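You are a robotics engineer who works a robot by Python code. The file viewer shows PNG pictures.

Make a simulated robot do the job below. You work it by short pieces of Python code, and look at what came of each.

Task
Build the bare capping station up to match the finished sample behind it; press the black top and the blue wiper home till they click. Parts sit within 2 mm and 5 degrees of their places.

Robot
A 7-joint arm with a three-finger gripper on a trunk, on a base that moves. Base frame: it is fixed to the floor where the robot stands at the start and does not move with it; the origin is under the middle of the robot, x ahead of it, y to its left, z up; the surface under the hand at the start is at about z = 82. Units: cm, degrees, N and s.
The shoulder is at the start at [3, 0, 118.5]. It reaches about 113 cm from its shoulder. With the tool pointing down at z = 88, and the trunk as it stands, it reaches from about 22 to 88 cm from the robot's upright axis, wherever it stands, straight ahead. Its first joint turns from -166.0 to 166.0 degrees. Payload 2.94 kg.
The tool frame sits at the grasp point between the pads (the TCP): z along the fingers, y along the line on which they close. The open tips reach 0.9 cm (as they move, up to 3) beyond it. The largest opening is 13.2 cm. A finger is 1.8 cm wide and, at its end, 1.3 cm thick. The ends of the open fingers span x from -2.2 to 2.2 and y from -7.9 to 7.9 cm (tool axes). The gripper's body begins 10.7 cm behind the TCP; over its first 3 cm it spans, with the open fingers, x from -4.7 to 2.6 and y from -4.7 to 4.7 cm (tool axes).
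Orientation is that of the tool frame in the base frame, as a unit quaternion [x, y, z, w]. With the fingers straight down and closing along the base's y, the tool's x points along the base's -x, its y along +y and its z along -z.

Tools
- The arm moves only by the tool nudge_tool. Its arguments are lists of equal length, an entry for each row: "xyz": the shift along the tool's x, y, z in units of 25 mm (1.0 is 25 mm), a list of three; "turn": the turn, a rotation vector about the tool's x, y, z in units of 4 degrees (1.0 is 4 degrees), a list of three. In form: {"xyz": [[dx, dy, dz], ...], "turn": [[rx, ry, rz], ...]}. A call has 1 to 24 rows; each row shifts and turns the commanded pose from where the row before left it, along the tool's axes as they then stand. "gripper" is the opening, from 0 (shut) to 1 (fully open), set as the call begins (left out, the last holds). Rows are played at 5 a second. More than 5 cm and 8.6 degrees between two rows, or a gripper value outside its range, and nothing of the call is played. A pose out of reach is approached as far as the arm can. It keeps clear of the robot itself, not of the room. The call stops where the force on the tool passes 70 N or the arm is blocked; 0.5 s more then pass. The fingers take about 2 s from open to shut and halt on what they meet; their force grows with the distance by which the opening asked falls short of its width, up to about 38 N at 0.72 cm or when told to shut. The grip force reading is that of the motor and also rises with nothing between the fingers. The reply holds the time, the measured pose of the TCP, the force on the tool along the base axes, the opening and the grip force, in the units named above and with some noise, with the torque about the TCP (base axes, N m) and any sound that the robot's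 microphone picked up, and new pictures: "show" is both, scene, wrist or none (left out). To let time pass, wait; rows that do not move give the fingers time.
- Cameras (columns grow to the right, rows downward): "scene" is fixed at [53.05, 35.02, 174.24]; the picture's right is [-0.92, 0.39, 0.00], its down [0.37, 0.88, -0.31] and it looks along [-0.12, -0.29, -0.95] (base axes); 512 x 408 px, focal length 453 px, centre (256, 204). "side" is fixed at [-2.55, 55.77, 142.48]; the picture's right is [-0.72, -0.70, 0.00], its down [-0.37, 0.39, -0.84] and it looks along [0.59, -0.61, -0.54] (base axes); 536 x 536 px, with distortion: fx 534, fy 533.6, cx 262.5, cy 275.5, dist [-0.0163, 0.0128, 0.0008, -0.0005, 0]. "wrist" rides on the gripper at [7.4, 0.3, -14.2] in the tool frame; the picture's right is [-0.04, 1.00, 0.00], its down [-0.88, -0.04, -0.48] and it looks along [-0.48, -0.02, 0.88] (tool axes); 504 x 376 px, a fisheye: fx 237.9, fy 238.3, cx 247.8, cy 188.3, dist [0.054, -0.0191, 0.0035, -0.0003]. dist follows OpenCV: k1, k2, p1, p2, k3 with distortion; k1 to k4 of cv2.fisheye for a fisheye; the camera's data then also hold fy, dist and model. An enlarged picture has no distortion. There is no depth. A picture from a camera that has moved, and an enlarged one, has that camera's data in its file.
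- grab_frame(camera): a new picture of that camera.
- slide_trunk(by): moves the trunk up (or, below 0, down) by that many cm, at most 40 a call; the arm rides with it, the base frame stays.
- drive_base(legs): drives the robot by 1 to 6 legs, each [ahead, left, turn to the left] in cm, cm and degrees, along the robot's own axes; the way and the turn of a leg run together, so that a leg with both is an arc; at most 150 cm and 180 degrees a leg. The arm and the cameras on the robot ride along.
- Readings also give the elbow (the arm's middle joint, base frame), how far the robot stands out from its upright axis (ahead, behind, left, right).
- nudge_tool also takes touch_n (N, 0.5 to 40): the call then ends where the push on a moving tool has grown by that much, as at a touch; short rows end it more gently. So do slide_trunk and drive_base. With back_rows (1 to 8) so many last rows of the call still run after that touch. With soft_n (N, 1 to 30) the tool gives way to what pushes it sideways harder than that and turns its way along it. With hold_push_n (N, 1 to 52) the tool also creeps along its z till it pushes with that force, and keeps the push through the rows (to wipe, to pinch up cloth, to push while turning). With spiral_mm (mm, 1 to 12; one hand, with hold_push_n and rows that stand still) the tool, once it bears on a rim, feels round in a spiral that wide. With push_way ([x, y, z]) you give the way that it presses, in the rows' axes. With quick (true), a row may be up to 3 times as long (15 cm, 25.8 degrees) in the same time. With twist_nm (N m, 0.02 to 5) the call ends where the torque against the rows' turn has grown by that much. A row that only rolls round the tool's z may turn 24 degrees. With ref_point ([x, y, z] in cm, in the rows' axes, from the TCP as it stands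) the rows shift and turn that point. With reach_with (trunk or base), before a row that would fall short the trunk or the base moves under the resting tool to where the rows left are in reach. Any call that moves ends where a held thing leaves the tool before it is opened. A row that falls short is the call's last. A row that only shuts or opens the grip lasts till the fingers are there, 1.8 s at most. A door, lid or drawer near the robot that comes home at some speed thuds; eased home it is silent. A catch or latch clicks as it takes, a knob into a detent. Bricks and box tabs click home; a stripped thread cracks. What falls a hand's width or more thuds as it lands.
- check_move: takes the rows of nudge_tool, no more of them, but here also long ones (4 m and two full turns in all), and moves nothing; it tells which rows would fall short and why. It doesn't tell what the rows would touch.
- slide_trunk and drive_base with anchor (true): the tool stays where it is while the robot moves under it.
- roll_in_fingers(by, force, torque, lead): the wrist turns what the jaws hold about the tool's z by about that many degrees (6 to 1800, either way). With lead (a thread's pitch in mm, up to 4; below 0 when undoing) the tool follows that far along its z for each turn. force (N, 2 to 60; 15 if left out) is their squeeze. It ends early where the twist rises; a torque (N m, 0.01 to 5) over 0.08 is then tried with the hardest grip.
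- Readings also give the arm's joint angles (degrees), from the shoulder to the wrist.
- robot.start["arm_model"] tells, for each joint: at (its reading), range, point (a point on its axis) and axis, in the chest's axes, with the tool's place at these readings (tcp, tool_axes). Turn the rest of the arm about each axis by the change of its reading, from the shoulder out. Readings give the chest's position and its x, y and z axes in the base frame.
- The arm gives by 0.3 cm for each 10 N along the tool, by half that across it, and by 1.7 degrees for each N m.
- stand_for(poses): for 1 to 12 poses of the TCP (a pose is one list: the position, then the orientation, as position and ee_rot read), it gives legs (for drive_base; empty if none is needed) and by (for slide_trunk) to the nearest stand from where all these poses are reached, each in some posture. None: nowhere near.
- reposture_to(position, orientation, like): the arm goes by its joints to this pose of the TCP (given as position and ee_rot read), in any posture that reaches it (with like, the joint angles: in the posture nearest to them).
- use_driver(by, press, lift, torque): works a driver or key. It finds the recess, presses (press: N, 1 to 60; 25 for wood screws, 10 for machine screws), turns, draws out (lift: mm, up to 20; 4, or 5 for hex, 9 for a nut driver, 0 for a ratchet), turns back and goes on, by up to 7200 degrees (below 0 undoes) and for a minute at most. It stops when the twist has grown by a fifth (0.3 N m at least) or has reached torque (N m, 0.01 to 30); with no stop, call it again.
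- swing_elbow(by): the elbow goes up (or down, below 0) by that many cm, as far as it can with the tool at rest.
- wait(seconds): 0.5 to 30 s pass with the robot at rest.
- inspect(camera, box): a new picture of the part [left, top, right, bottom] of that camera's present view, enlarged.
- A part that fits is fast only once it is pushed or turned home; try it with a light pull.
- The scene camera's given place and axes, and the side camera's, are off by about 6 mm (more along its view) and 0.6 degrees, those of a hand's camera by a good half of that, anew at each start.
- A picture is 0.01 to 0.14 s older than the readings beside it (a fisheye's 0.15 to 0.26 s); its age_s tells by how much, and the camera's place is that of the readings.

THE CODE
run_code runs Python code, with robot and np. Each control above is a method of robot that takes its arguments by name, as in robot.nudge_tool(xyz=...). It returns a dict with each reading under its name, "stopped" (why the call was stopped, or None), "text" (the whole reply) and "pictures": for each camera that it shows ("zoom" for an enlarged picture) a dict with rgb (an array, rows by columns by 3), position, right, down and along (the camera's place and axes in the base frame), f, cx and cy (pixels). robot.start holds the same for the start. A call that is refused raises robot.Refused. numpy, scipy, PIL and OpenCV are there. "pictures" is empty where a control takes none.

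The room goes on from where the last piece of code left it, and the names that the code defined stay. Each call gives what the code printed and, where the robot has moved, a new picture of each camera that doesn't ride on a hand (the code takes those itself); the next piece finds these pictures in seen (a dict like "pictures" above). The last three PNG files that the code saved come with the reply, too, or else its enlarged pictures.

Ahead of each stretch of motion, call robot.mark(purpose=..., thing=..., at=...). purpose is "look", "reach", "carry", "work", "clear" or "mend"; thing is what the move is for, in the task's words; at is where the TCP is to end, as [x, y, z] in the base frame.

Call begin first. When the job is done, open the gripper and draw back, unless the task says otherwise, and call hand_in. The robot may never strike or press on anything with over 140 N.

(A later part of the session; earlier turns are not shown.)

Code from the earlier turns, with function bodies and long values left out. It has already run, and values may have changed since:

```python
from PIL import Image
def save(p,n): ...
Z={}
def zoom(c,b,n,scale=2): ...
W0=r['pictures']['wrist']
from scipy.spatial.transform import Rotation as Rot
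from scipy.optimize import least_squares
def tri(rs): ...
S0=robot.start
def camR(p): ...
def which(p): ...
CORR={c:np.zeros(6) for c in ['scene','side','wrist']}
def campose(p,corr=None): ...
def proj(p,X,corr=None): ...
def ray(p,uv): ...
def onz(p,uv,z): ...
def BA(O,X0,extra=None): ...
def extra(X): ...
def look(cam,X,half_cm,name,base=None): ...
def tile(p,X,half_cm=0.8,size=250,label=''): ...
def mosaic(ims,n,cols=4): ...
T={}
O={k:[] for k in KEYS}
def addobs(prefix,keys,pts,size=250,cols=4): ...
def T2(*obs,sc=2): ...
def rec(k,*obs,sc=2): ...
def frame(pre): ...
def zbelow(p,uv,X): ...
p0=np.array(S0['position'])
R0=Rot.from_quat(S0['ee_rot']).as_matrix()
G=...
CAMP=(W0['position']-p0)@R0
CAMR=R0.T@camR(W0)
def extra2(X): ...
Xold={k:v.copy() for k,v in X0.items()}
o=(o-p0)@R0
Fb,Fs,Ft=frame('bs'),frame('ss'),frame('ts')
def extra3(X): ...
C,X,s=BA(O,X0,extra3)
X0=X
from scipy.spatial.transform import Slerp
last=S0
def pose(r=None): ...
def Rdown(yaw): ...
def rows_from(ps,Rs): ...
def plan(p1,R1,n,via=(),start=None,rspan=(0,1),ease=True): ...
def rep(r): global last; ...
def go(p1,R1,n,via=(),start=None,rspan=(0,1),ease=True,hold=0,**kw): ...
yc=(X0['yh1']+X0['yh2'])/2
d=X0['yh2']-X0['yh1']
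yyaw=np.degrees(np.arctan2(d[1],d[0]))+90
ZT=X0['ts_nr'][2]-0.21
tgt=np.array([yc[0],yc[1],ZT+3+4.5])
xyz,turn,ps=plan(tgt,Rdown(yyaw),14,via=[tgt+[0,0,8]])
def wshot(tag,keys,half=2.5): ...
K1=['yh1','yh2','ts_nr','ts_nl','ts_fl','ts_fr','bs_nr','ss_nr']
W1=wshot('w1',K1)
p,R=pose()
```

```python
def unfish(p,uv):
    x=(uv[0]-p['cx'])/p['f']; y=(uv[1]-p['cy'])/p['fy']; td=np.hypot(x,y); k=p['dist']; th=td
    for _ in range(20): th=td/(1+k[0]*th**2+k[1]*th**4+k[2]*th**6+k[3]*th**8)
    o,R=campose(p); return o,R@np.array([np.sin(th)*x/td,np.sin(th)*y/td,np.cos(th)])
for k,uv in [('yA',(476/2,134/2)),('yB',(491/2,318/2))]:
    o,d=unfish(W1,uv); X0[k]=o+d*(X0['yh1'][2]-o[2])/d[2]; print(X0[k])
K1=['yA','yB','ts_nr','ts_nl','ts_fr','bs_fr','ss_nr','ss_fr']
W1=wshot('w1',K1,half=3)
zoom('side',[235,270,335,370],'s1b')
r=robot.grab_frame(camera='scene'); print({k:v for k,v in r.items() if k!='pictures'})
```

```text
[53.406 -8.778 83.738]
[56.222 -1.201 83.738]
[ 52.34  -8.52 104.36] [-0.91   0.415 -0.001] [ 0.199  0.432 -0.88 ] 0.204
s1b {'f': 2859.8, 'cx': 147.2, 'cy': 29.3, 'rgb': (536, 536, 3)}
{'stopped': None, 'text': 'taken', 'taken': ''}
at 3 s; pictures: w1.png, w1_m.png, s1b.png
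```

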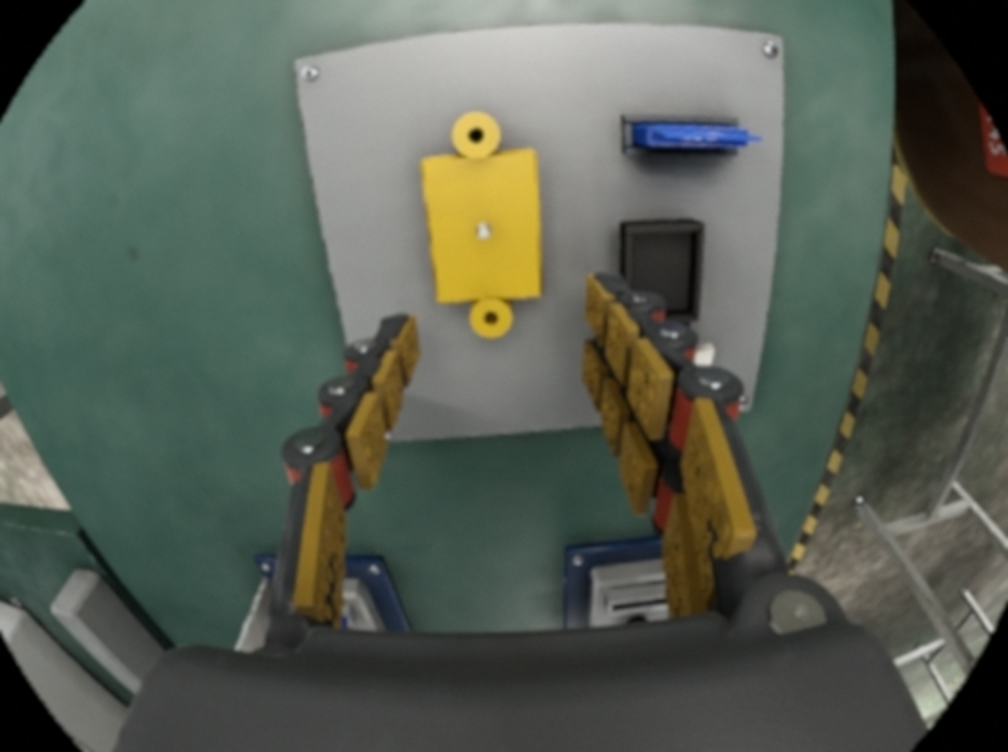

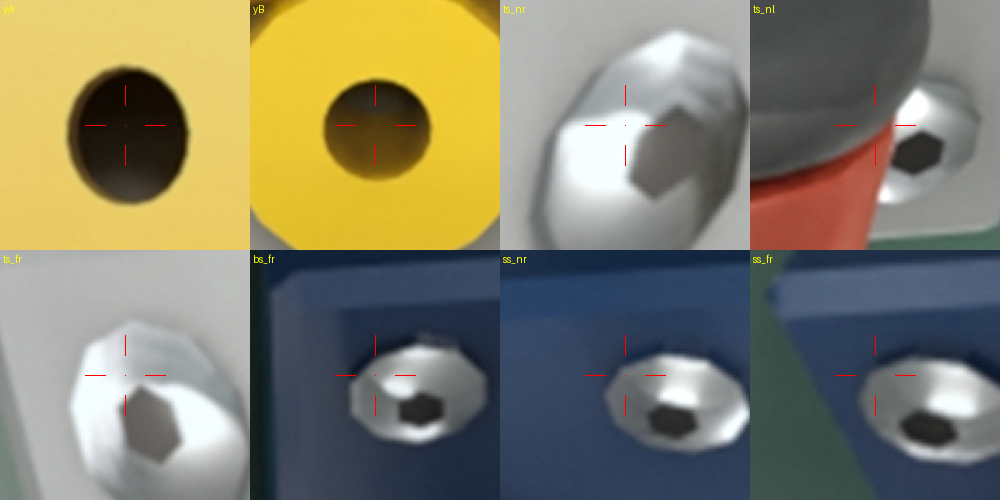

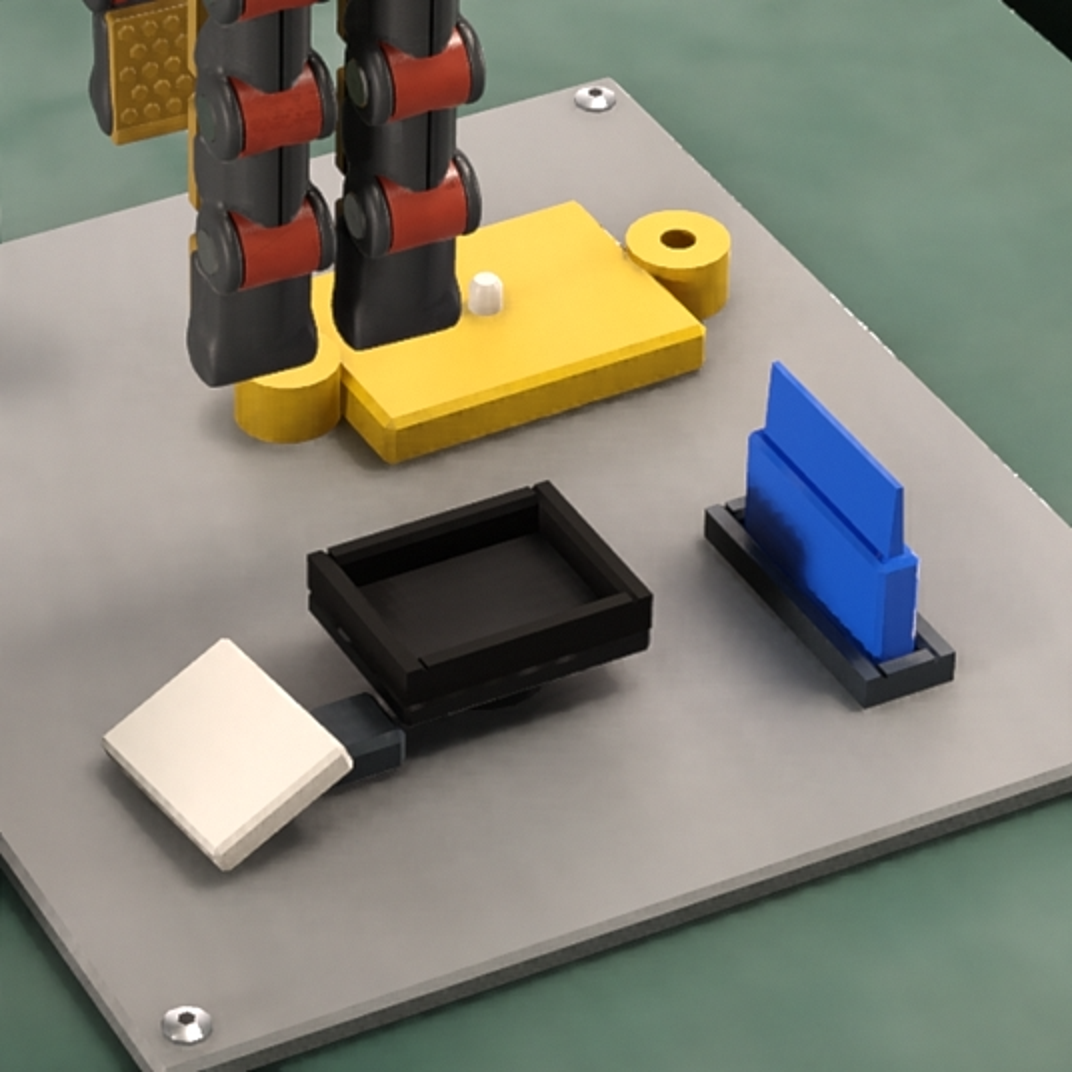

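```python
oc,Rc=campose(W0); HE_p=(oc-p0)@R0; HE_R=R0.T@Rc; print('hand-eye',HE_p)
def getobs(prefix,keys,pts,size=250,cols=4):
    out={}
    for i,(k,m) in enumerate(zip(keys,pts)):
        if m is None: continue
        n=prefix+'_'+k; uv,sc=T[n]; c=np.array([size*(i%cols)+size/2,size*(i//cols)+size/2])
        u=uv+(np.array(m)+0.5-c)*sc; p=Z[n]
        d=np.array([(u[0]-p['cx'])/p['f'],(u[1]-p['cy'])/p['f'],1]); out[k]=d/np.linalg.norm(d)
    return out
CW0=CORR['wrist'].copy()
def yawof(R): return np.degrees(np.arctan2(R[1,1],R[0,1]))
def pnp(Wp,obs,keys,rot_sd=0.5):
    def res(x):
        o,R=campose(Wp,{'wrist':x}); r=list((x-CW0)/np.array([.5,.5,.5,rot_sd,rot_sd,rot_sd]))
        for k in keys:
            q=(X0[k]-o)@R; r+=list(np.cross(q,obs[k])/0.015)
        return np.array(r)
    s=least_squares(res,CW0); CORR['wrist']=s.x
    o,R=campose(Wp); Rt=R@HE_R.T; pt=o-Rt@HE_p
    print('pnp cost',round(s.cost,2),'corr',s.x-CW0,'sd',np.sqrt(np.diag(np.linalg.inv(s.jac.T@s.jac))))
    Rr=camR(Wp)@CAMR.T; pr=Wp['position']-Rr@CAMP
    print('true tcp',pt,round(yawof(Rt),2),Rt[:,2]); print('pict tcp',pr,round(yawof(Rr),2),Rr[:,2]); p,R=pose(); print('read tcp',p,round(yawof(R),2),R[:,2])
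    return pt,Rt
ob=getobs('w1',K1,[(128.5,135),(377,129.5),(666,152),(917,153),(150,425),(421,409),(673,421),(928,429)])
pt,Rt=pnp(W1,ob,K1[2:])
o,R=campose(W1)
for k in['yA','yB']:
    d=R@ob[k]; X0[k]=o+d*(X0['yh1'][2]-o[2])/d[2]; print(k,X0[k])
print(np.linalg.norm(X0['yA']-X0['yB']), onz(Z['s1b'],(678/2,238.5/2),X0['yh1'][2]))
print(last['text']); print(S0['text'])
```

```text
hand-eye [  7.199  -0.03  -13.763]
pnp cost 0.53 corr [-0.16  -0.231  0.033 -0.035 -0.091  0.248] sd [0.03  0.032 0.011 0.06  0.059 0.028]
true tcp [55.574 -1.996 90.04 ] 157.69 [ 0.001 -0.001 -1.   ]
pict tcp [55.48  -1.757 90.174] 157.95 [ 0.001 -0.002 -1.   ]
read tcp [55.42 -1.93 89.87] 157.82 [ 0.004  0.001 -1.   ]
yA [53.463 -8.944 83.738]
yB [56.292 -1.449 83.738]
8.012040252382397 [ 53.219 -11.013  83.738]
clock: 3.3
position: [55.42, -1.93, 89.87]
ee_rot: [-0.558, 0.83, -0.001, 0.002]
ft_force: [0.3, -0.4, -0.1]
moment: [0.0, 0.0, -0.01]
finger_gap: 6.33
gripper_force: 0.1
joint angles: [2.1, 19.0, 31.7, 98.5, -0.1, 30.3, -69.9]
elbow: [30.27, -1.05, 150.52]
joints allow a turn about the tool's z of: [240.0, -100.0]
trunk travel left (down, up): [-24.9, 29.1]
robot x, y, heading: [-0.01, -0.21, -0.0]
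stands out: [60.7, 27.0, 27.6, 27.0]
chest position: [0.54, 0.06, 118.25]
chest axes: [[1.0, 0.0, -0.0045], [0.0, 1.0, -0.0008], [0.0045, 0.0008, 1.0]]
clock: 0.0
position: [49.52, -6.07, 114.11]
ee_rot: [0.0, 1.0, 0.0, -0.001]
ft_force: [0.0, 0.9, -0.1]
moment: [-0.04, 0.0, 0.01]
finger_gap: 13.2
gripper_force: 0.1
joint angles: [7.5, -2.2, 19.9, 106.4, 0.0, 55.7, -7.5]
elbow: [12.93, -1.42, 160.92]
trunk travel left (down, up): [-24.9, 29.1]
robot x, y, heading: [-0.01, -0.21, -0.0]
stands out: [54.9, 27.0, 27.5, 27.0]
chest position: [0.47, -0.04, 118.47]
chest axes: [[1.0, 0.0, -0.0034], [0.0, 1.0, -0.0006], [0.0034, 0.0006, 1.0]]
at 3 s; pictures: none, as the robot has not moved
```

```python
r=rep(robot.wait(seconds=1.0))
r=robot.grab_frame(camera='wrist'); W1=r['pictures']['wrist']; Image.fromarray(W1['rgb']).resize((1008,752),Image.BICUBIC).save('w1.png'); print(W1['position'])
zoom('side',[235,270,335,370],'s1b')
```

```text
t 4.3 pos [55.44 -1.94 89.87] yaw 157.83 z-axis [ 0.004 -0.002 -1.   ] F [0.3, 0.6, -0.3] M [0.01, -0.02, 0.0] gap 6.33 grip 0.1 stopped None
    mean force: [0.16, 0.19, -0.01]
    joint angles: [2.1, 19.1, 31.7, 98.5, -0.2, 30.4, -69.8]
[ 52.37  -8.52 104.37]
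s1b {'f': 2859.8, 'cx': 147.2, 'cy': 29.3, 'rgb': (536, 536, 3)}
at 4 s; pictures: scene, side, w1.png, s1b.png
```

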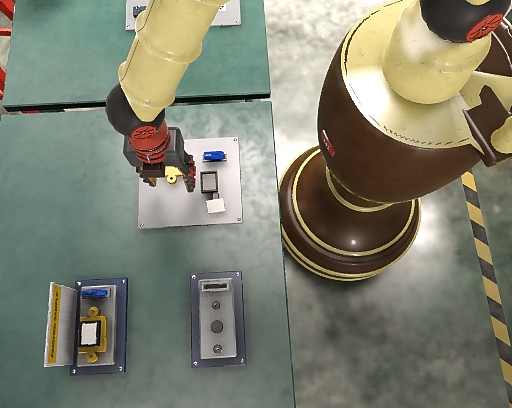

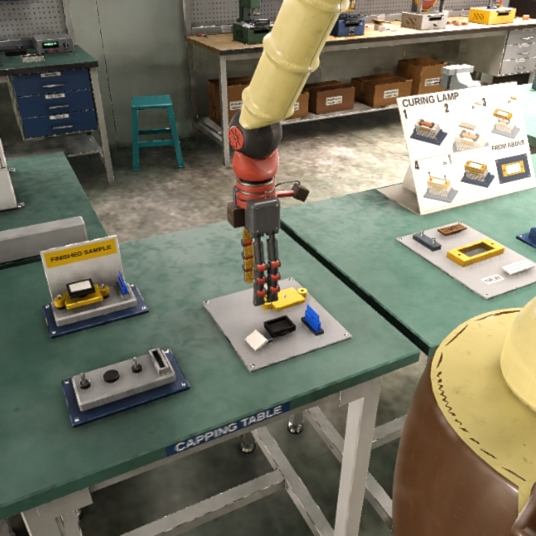

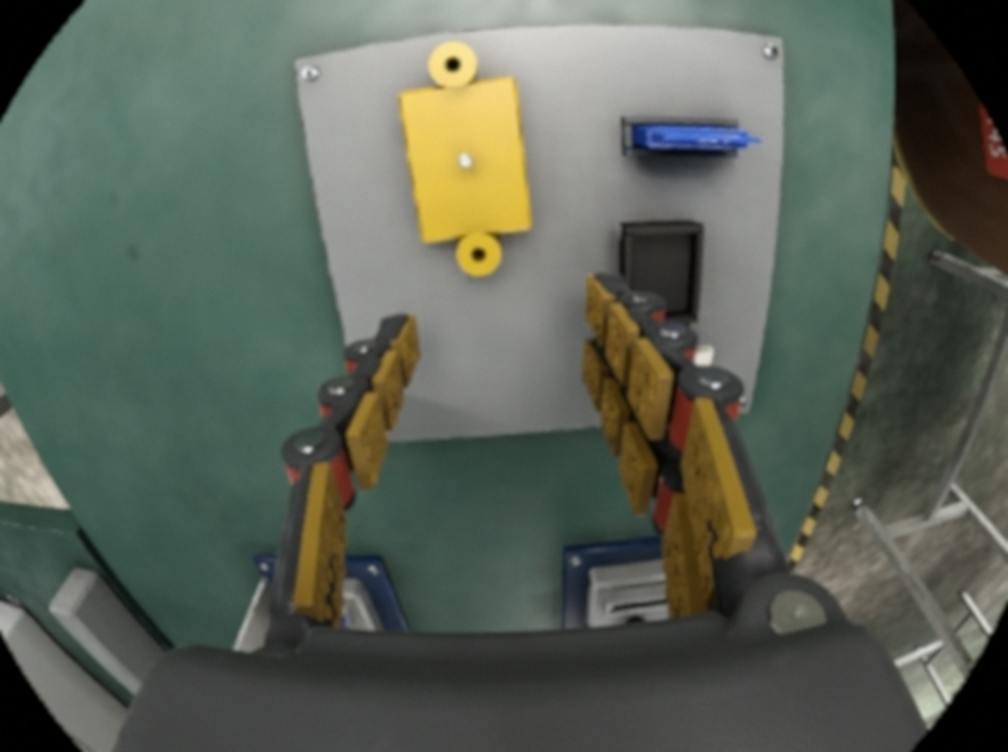

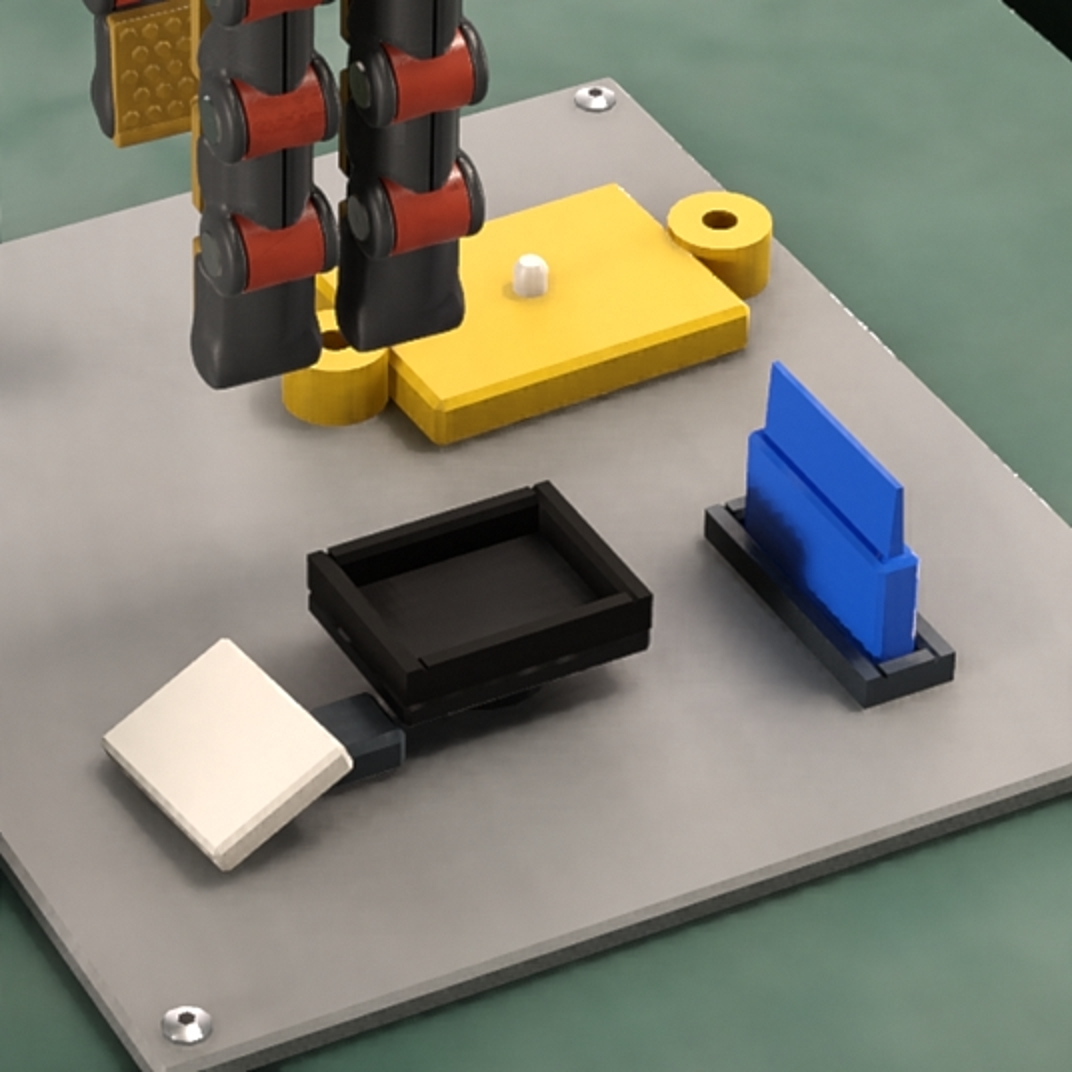

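```python
for k,uv in [('yA',(453/2,64/2)),('yB',(479/2,255/2))]:
    o,d=unfish(W1,uv); X0[k]=o+d*(X0['yh1'][2]-o[2])/d[2]; print(X0[k])
print(onz(Z['s1b'],(720/2,219/2),X0['yh1'][2]))
W1=wshot('w1',K1,half=3)
zoom('wrist',[135,125,375,275],'w1_f')
```

```text
[ 53.072 -11.988  83.738]
[55.54  -4.361 83.738]
[ 53.084 -12.028  83.738]
[ 52.37  -8.52 104.37] [-0.91   0.415 -0.001] [ 0.198  0.431 -0.88 ] 0.208
w1_f {'f': 442.9, 'cx': 234.0, 'cy': 225.7, 'rgb': (504, 504, 3)}
at 4 s; pictures: w1.png, w1_m.png, w1_f.png
```

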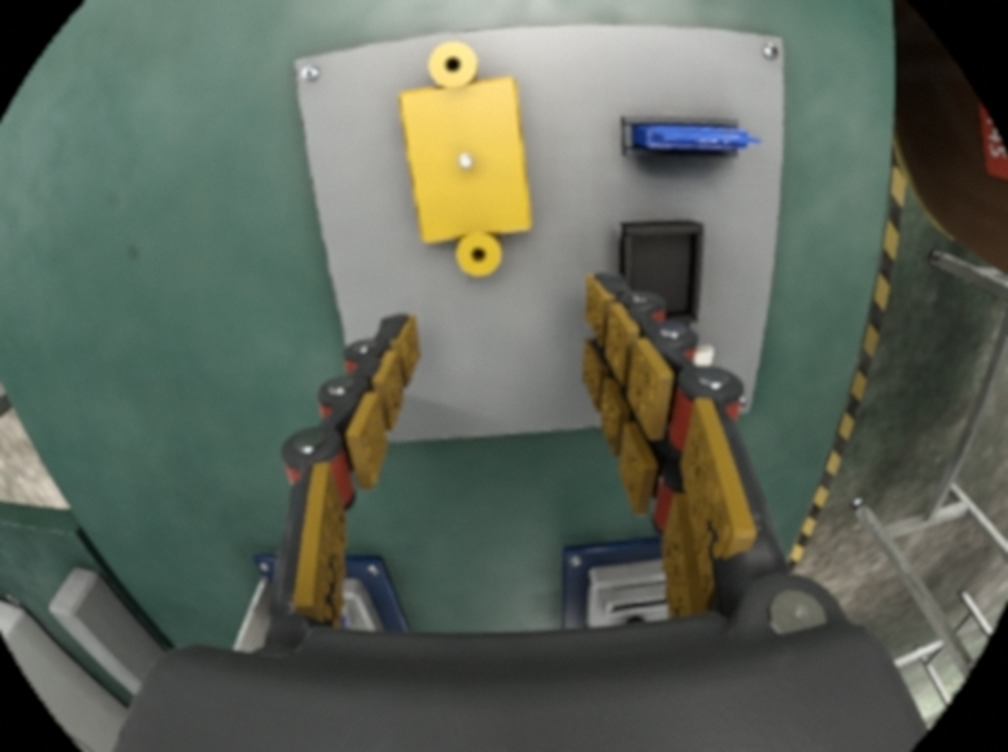

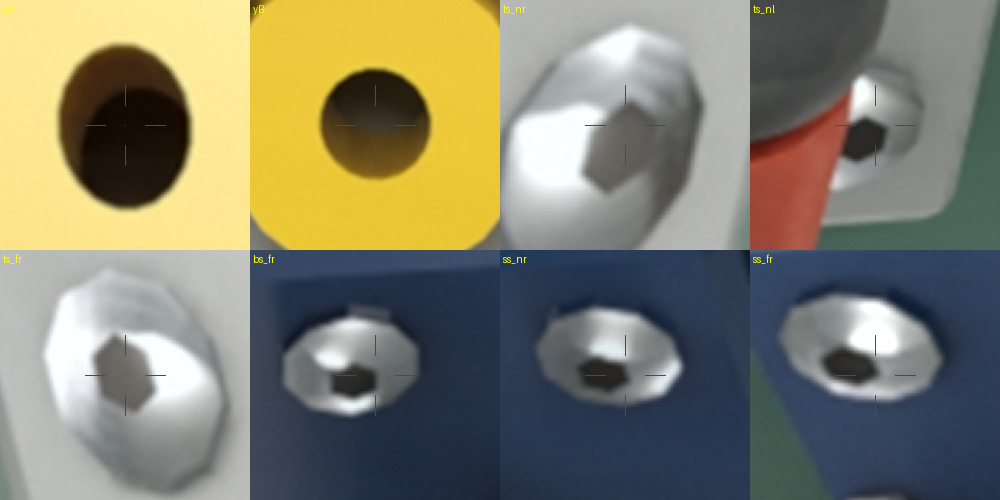

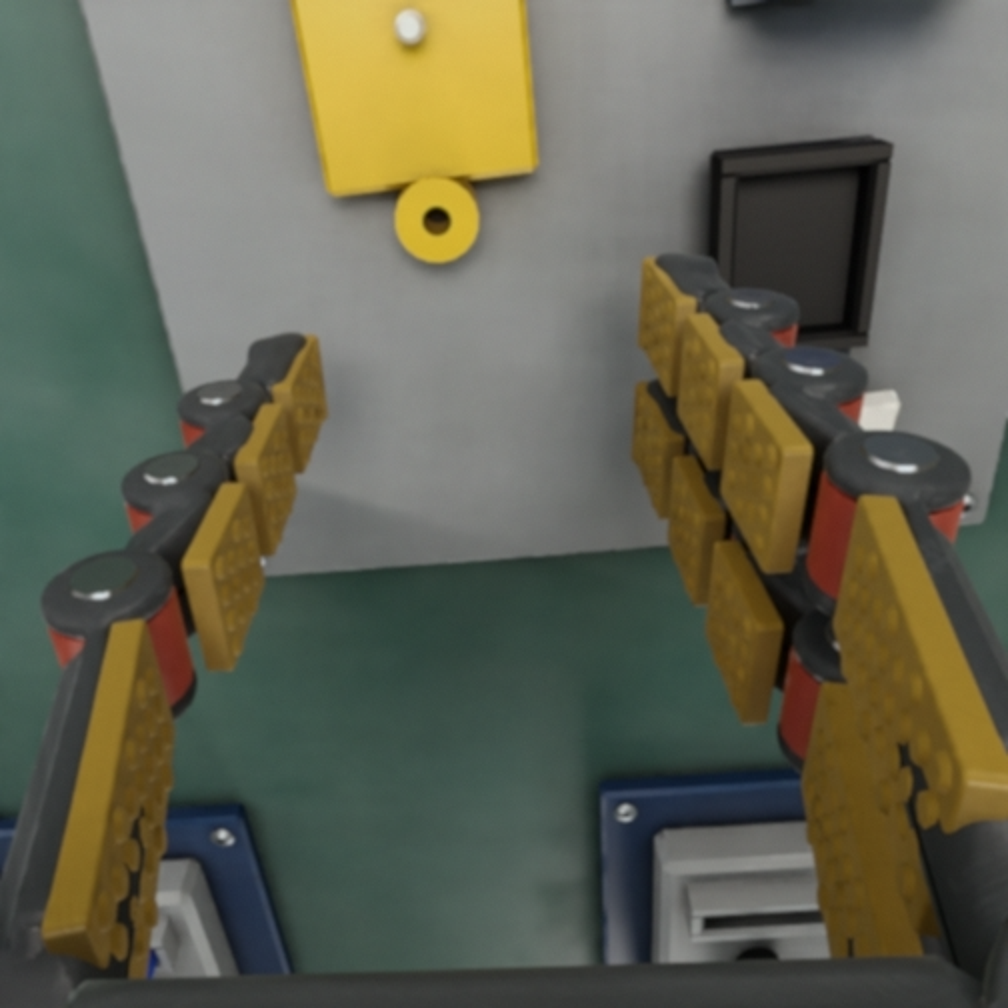

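```python
ob=getobs('w1',K1,[(125,126.5),(375.5,123.5),(619,147),(860,139),(124,373),(353,380),(603,375),(849,367)])
pt,Rt=pnp(W1,ob,K1[2:])
o,R=campose(W1)
for k in['yA','yB']:
    d=R@ob[k]; X0[k]=o+d*(X0['yh1'][2]-o[2])/d[2]; print(k,X0[k])
print(np.linalg.norm(X0['yA']-X0['yB']))
def toolray(p,uv,sc=2):
    d=HE_R@np.array([(uv[0]/sc-p['cx'])/p['f'],(uv[1]/sc-p['cy'])/p['f'],1]); return HE_p,d/np.linalg.norm(d)
def toolpt(p,uv,ax,val,sc=2):
    o,d=toolray(p,uv,sc); return o+d*(val-o[ax])/d[ax]
print(toolpt(Z['w1_f'],(318,336),0,0.9),toolpt(Z['w1_f'],(326,416),0,-0.9),toolpt(Z['w1_f'],(643,258),0,2.13),toolpt(Z['w1_f'],(633,451),0,-2.15))
X,e=T2(('w1_f',326,416),('s1b',118,146)); print((X-pt)@Rt,e)
for uv in [(332,197),(539,170),(292,0),(528,0)]: print(onz(Z['w1_f'],np.array(uv)/2,ZT+0.85))
yc=(X0['yA']+X0['yB'])/2; d=X0['yB']-X0['yA']; yyaw=np.degrees(np.arctan2(d[1],d[0]))+90; print(yc,yyaw)
SH=np.array([0.198,-0.28,-0.5])
Fb,Fs,Ft=frame('bs'),frame('ss'),frame('ts'); print((yc-Ft[0])@Ft[1])
```

```text
pnp cost 0.65 corr [-0.125 -0.249  0.022 -0.022 -0.028  0.032] sd [0.03  0.032 0.011 0.06  0.059 0.028]
true tcp [55.534 -2.008 90.041] 157.91 [ 0.    -0.002 -1.   ]
pict tcp [55.498 -1.768 90.176] 157.95 [-0.    -0.003 -1.   ]
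read tcp [55.44 -1.94 89.87] 157.83 [ 0.004 -0.002 -1.   ]
yA [ 53.059 -11.995  83.738]
yB [55.488 -4.369 83.738]
8.003483355561617
[ 0.9   -3.186  2.775] [-0.9   -3.251  2.836] [2.13  3.225 2.992] [-2.15   3.242  3.054]
[-0.888 -3.247  2.809] [0. 0.]
[57.461 -5.772 83.397]
[52.963 -4.368 83.397]
[56.288 -9.615 83.397]
[51.879 -7.602 83.397]
[54.273 -8.182 83.738] 162.33291667314217
[ 3.872 -4.352 83.738]
at 4 s; pictures: none, as the robot has not moved
```

```python
cur=(pt.copy(),Rt.copy())
def mv(p1,R1,n,**kw):
    global cur
    r=go(p1,R1,n,start=cur,**kw); cur=(np.array(p1,float),R1.copy()); print('aim',cur[0],round(yawof(R1),2),'read-aim',pose()[0]-cur[0]); return r
tgt=np.array([yc[0],yc[1],ZT+3.22])
robot.mark(purpose='reach',thing='yellow carrier',at=tgt.tolist())
r=mv(tgt,Rdown(yyaw),10,via=[tgt+[0,0,4],tgt+[0,0,3]],rspan=(0,0.6),hold=1)
K2=['yA','yB','ts_nr','ts_nl','ts_fr','ts_fl']
W2=wshot('w2',K2,half=3)
zoom('side',[250,255,330,335],'s2')
```

```text
t 7.7 pos [54.25 -8.11 85.96] yaw 162.18 z-axis [-0.001  0.004 -1.   ] F [0.3, 0.4, 0.1] M [-0.01, 0.02, 0.02] gap 6.33 grip 0.0 stopped None
    joint angles: [9.3, 22.2, 33.9, 97.5, 0.7, 26.2, -82.2]
    joints allow a turn about the tool's z of: [250.0, -90.0]
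aim [54.273 -8.182 85.767] 162.33 read-aim [-0.023  0.072  0.193]
[ 51.59 -15.19 100.17] [-0.938  0.347  0.003] [ 0.165  0.452 -0.877] 0.214
s2 {'f': 3575.4, 'cx': 83.6, 'cy': 137.4, 'rgb': (536, 536, 3)}
at 8 s; pictures: scene, side, w2.png, w2_m.png, s2.png
```

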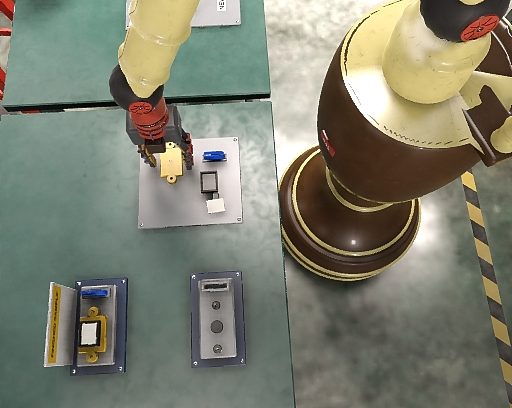

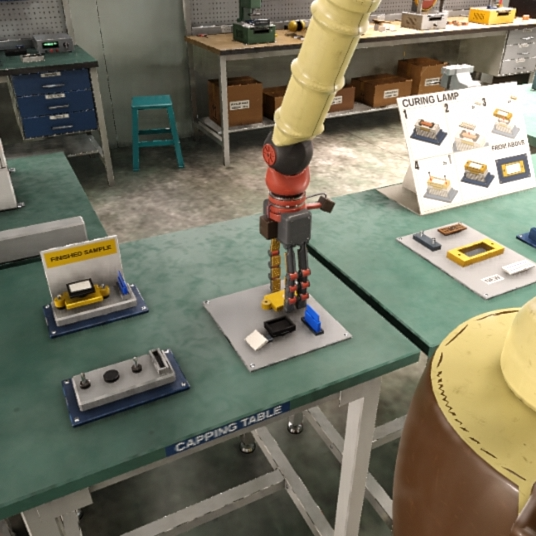

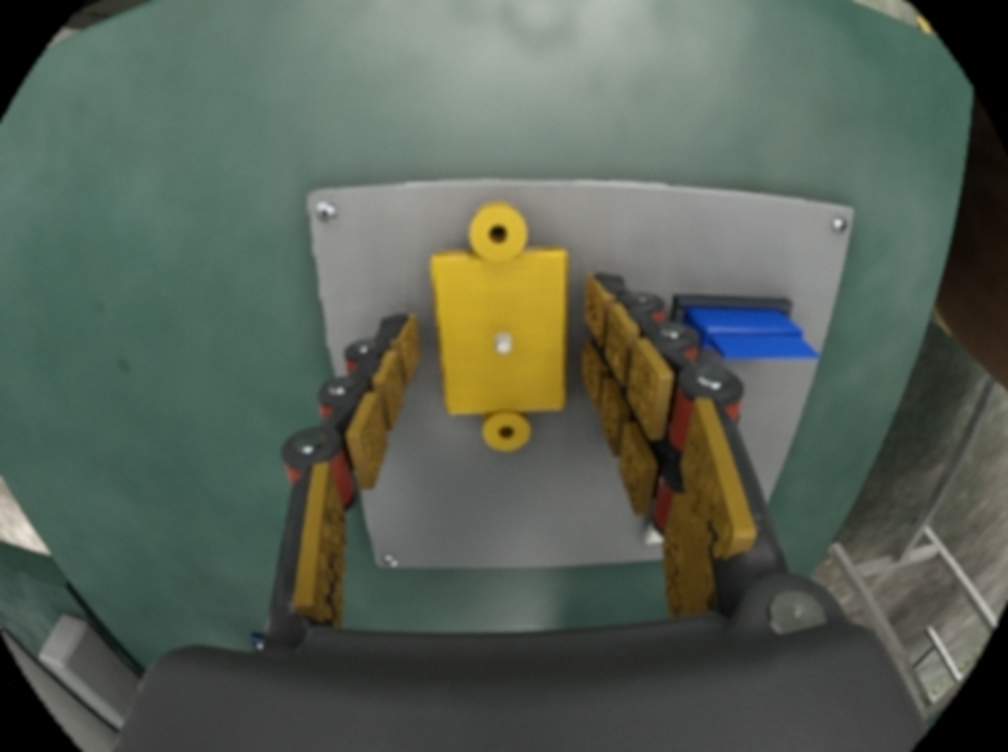

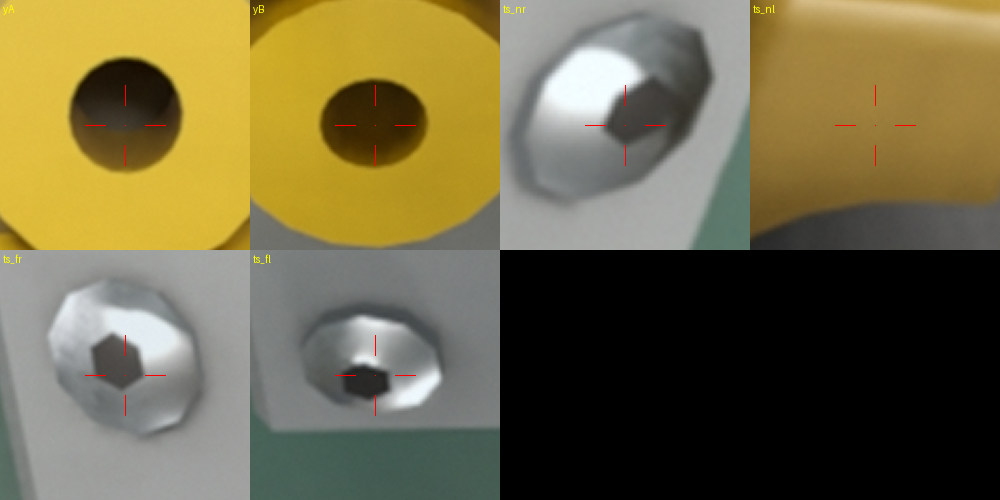

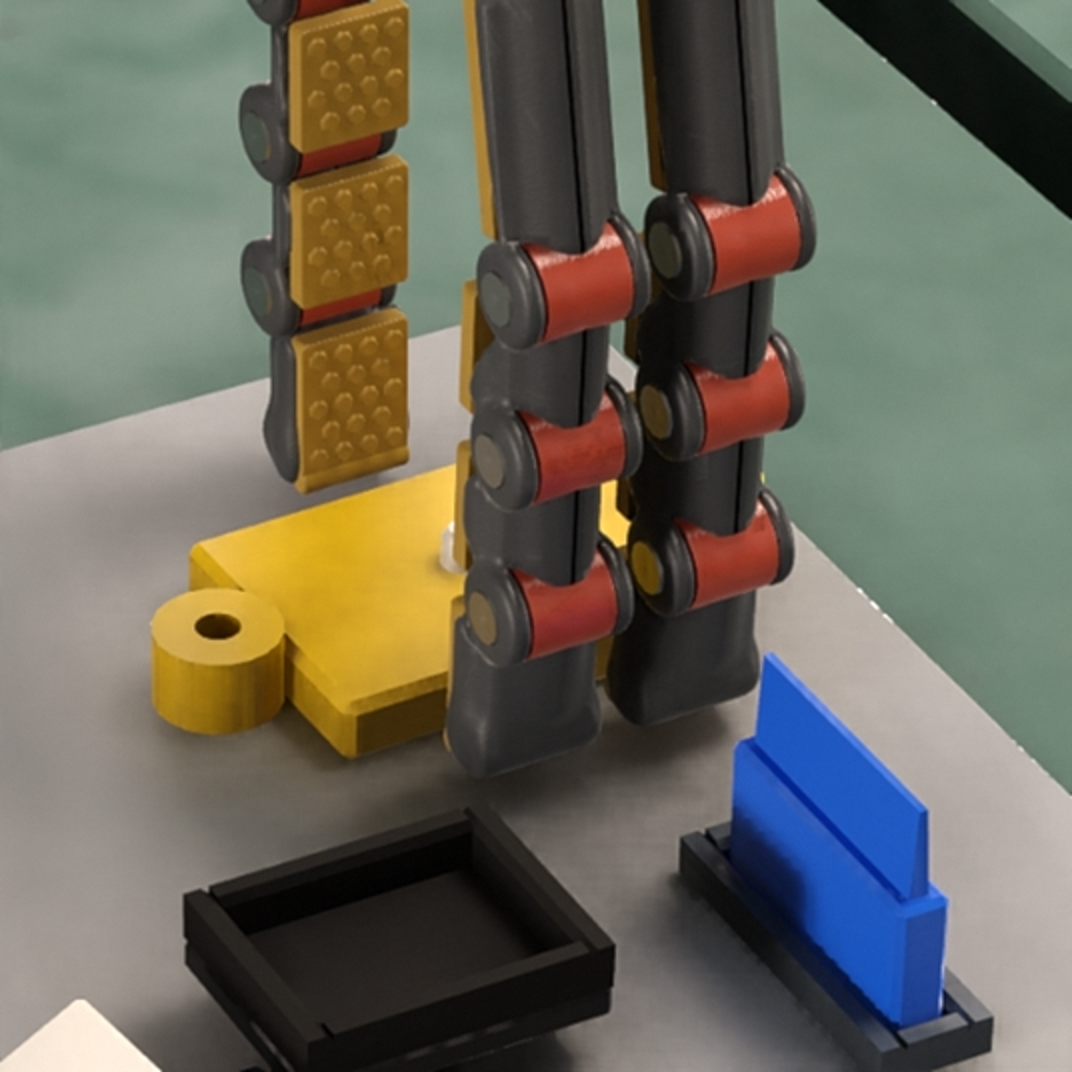

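```python
ob=getobs('w2',K2,[(126,115),(374,123),(637,110),None,(117,362),(366,382)])
pt,Rt=pnp(W2,ob,list(ob))
for uv,x in [((303,493),-0.9),((410,461),0.9)]:
    o,d=ray(Z['s2'],np.array(uv)/2); o=(o-pt)@Rt; d=d@Rt; print(o+d*(-3.24-o[1])/d[1])
print((yc-pt)@Rt, ZT)
```

```text
pnp cost 0.42 corr [-0.173 -0.198  0.13   0.054  0.13   0.065] sd [0.052 0.046 0.019 0.131 0.143 0.063]
true tcp [54.283 -8.273 85.816] 162.21 [-0.003  0.005 -1.   ]
pict tcp [54.197 -8.108 86.032] 162.21 [-0.001  0.005 -1.   ]
read tcp [54.25 -8.11 85.96] 162.18 [-0.001  0.004 -1.   ]
[-0.877 -3.24   2.728]
[ 0.938 -3.24   2.729]
[-0.075  0.027  2.078] 82.54747023150225
at 8 s; pictures: none, as the robot has not moved
```

```python
cur=(pt.copy(),Rt.copy())
def grip(cm,n=1,**kw): return rep(robot.nudge_tool(xyz=[[0,0,0]]*n,turn=[[0,0,0]]*n,gripper=max(0,cm/13.2),**kw))
r=grip(4.15,2)
W3=wshot('w3',K2,half=3)
zoom('side',[250,255,330,335],'s3')
```

```text
t 9.2 pos [54.2  -8.12 85.95] yaw 162.18 z-axis [-0.002  0.006 -1.   ] F [-0.5, -0.6, 2.6] M [0.15, -0.09, 0.02] gap 4.8 grip 29.3 stopped None
    mean force: [-0.06, -0.09, 0.23]
    joint angles: [9.3, 22.2, 33.9, 97.5, 0.6, 26.3, -82.0]
    joints allow a turn about the tool's z of: [250.0, -90.0]
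[ 51.56 -15.19 100.17] [-0.938  0.347  0.003] [ 0.164  0.451 -0.877] 0.204
s3 {'f': 3575.4, 'cx': 83.6, 'cy': 137.4, 'rgb': (536, 536, 3)}
at 9 s; pictures: scene, side, w3.png, w3_m.png, s3.png
```

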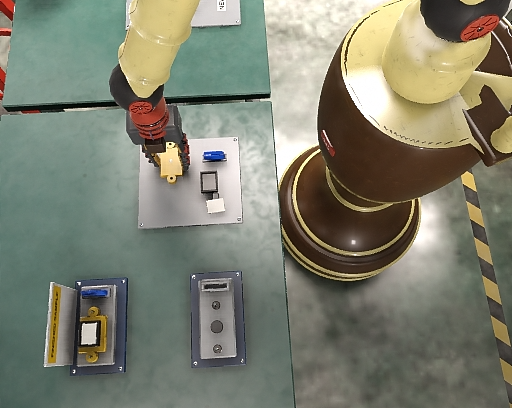

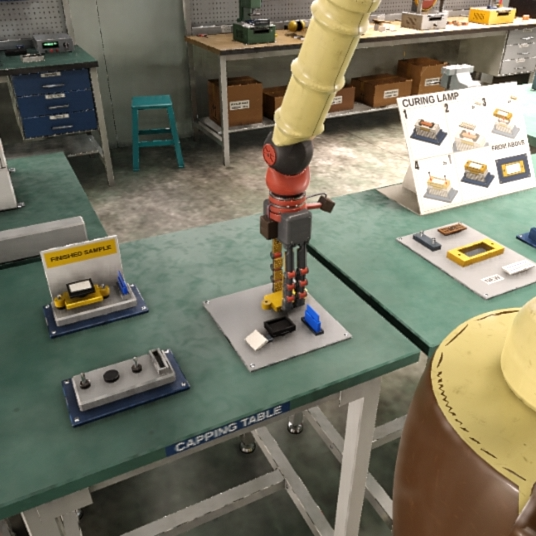

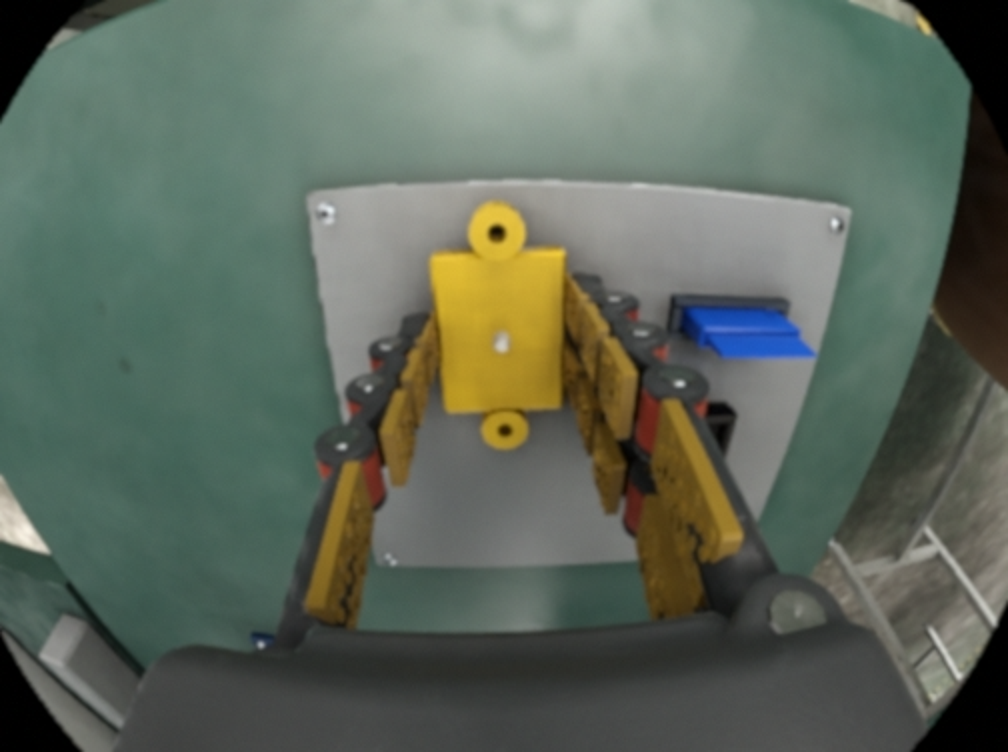

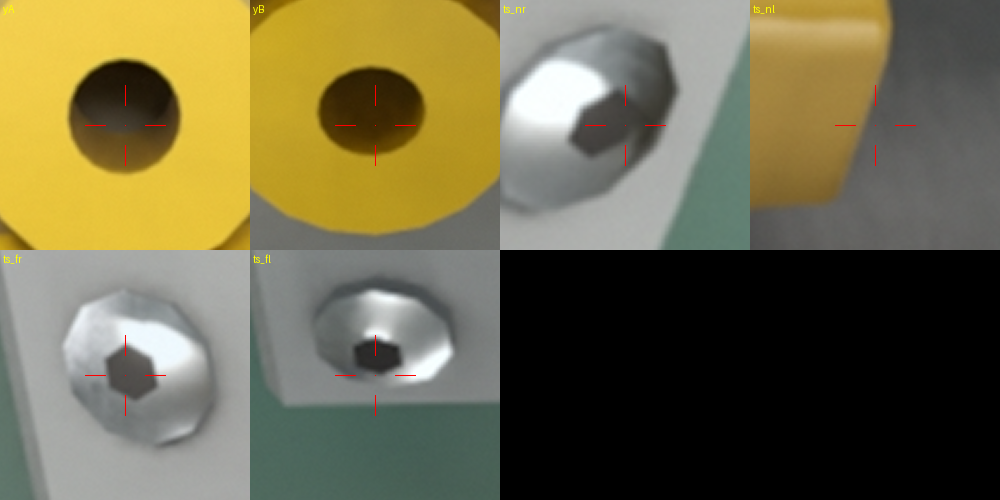

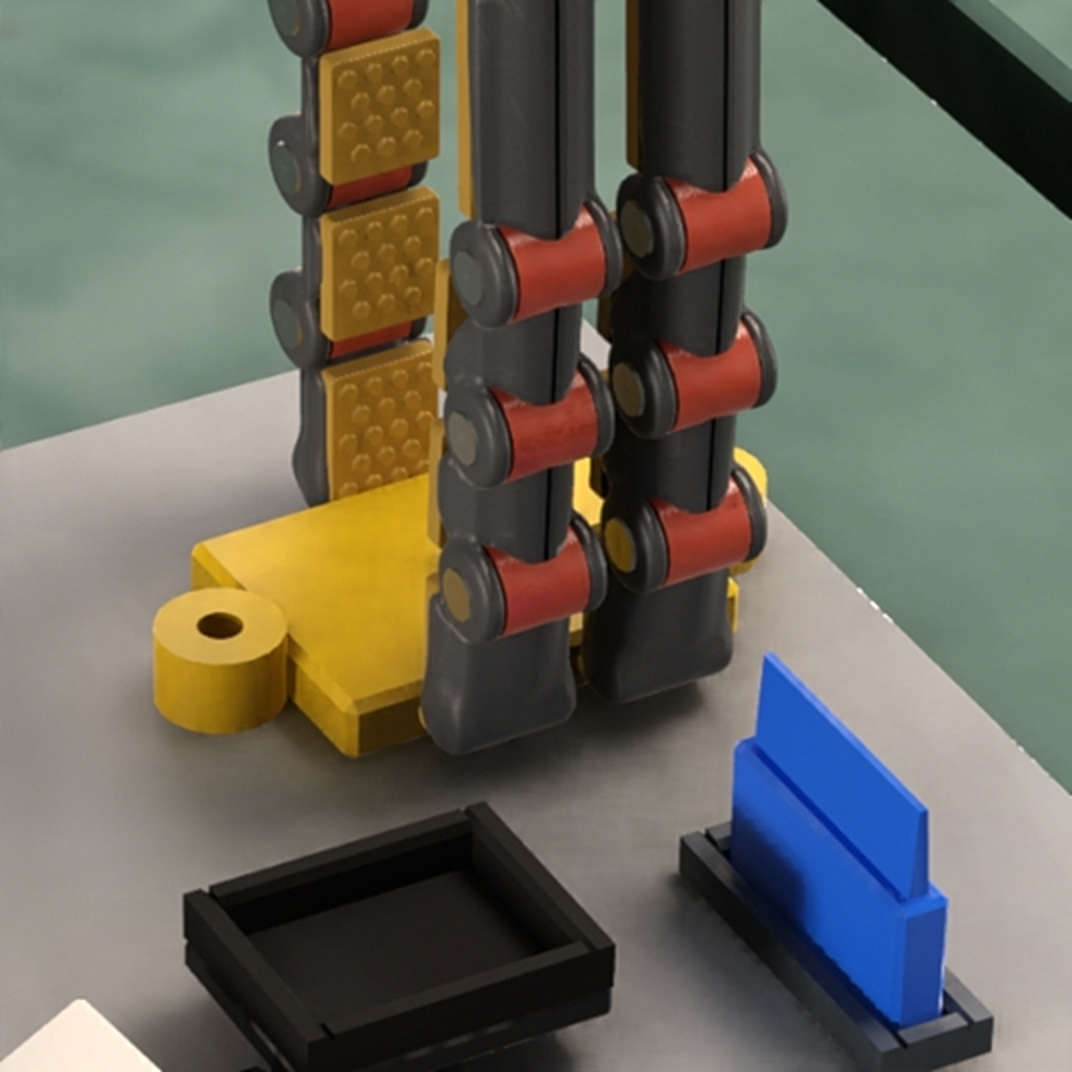

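```python
ob=getobs('w3',K2,[(124.5,116),(371.5,111),(602,122),None,(131,373),(377,356)])
pt,Rt=pnp(W3,ob,list(ob))
o,R=campose(W3); HY={}
for k in['yA','yB']:
    d=R@ob[k]; HY[k]=(o+d*(X0['yh1'][2]-o[2])/d[2]-pt)@Rt
print(HY)
cur=(pt.copy(),Rt.copy())
pc=(X0['pin1']+X0['pin2'])/2; d=X0['pin2']-X0['pin1']; syaw=np.degrees(np.arctan2(d[1],d[0]))+90; print(pc,syaw)
R1=Rdown(syaw); hc=(HY['yA']+HY['yB'])/2
tgt=pc+[0,0,0.8+1.2]-R1@hc
robot.mark(purpose='carry',thing='yellow carrier',at=(tgt-[0,0,2.8]).tolist())
via=[pt+[0,0,10],tgt+[0,0,5]]
print(plan(tgt,R1,18,via=via,start=cur)[2])
r=mv(tgt,R1,18,via=via,hold=2)
for k in HY: X0[k]=cur[0]+cur[1]@HY[k]
K4=['yA','yB','bs_nr','bs_fr','bs_nl','bs_fl','ss_nr','pin1']
W4=wshot('w4',K4,half=3)
zoom('side',[65,320,155,410],'s4')
```

```text
pnp cost 1.95 corr [-0.154 -0.118  0.019  0.105  0.096  0.033] sd [0.052 0.046 0.019 0.131 0.144 0.063]
true tcp [54.232 -8.276 85.938] 162.21 [-0.004  0.004 -1.   ]
pict tcp [54.153 -8.12  86.024] 162.2 [-0.002  0.005 -1.   ]
read tcp [54.2  -8.12 85.95] 162.18 [-0.002  0.006 -1.   ]
{'yA': array([ 3.921, -0.02 ,  2.191]), 'yB': array([-4.091, -0.019,  2.209])}
[57.671 27.915 87.346] 160.44799141575453
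[[54.232 -8.276 85.938]
 [54.233 -8.264 86.245]
 [54.249 -8.093 87.14 ]
 [54.312 -7.416 88.461]
 [54.446 -5.994 89.885]
 [54.645 -3.874 91.179]
 [54.895 -1.209 92.266]
 [55.183  1.854 93.138]
 [55.496  5.183 93.799]
 [55.821  8.653 94.26 ]
 [56.149 12.142 94.528]
 [56.468 15.535 94.613]
 [56.767 18.718 94.523]
 [57.036 21.585 94.268]
 [57.266 24.034 93.854]
 [57.448 25.966 93.287]
 [57.57  27.264 92.574]
 [57.619 27.796 91.849]
 [57.624 27.842 91.546]]
t 13.7 pos [57.57 27.87 91.33] yaw 160.46 z-axis [ 0.004  0.001 -1.   ] F [-1.3, -0.1, 0.2] M [-0.02, 0.03, 0.04] gap 4.8 grip 29.0 stopped None
    mean force: [-0.13, 0.21, -0.47]
    joint angles: [-27.1, 27.4, 27.3, 85.7, 0.0, 39.1, -43.4]
    joints allow a turn about the tool's z of: [210.0, -120.0]
aim [57.624 27.842 91.546] 160.45 read-aim [-0.054  0.028 -0.216]
[ 54.57  21.04 105.65] [-0.927  0.374 -0.002] [ 0.18   0.442 -0.879] 0.221
s4 {'f': 3170.5, 'cx': 1174.6, 'cy': -264.4, 'rgb': (536, 536, 3)}
at 14 s; pictures: scene, side, w4.png, w4_m.png, s4.png
```

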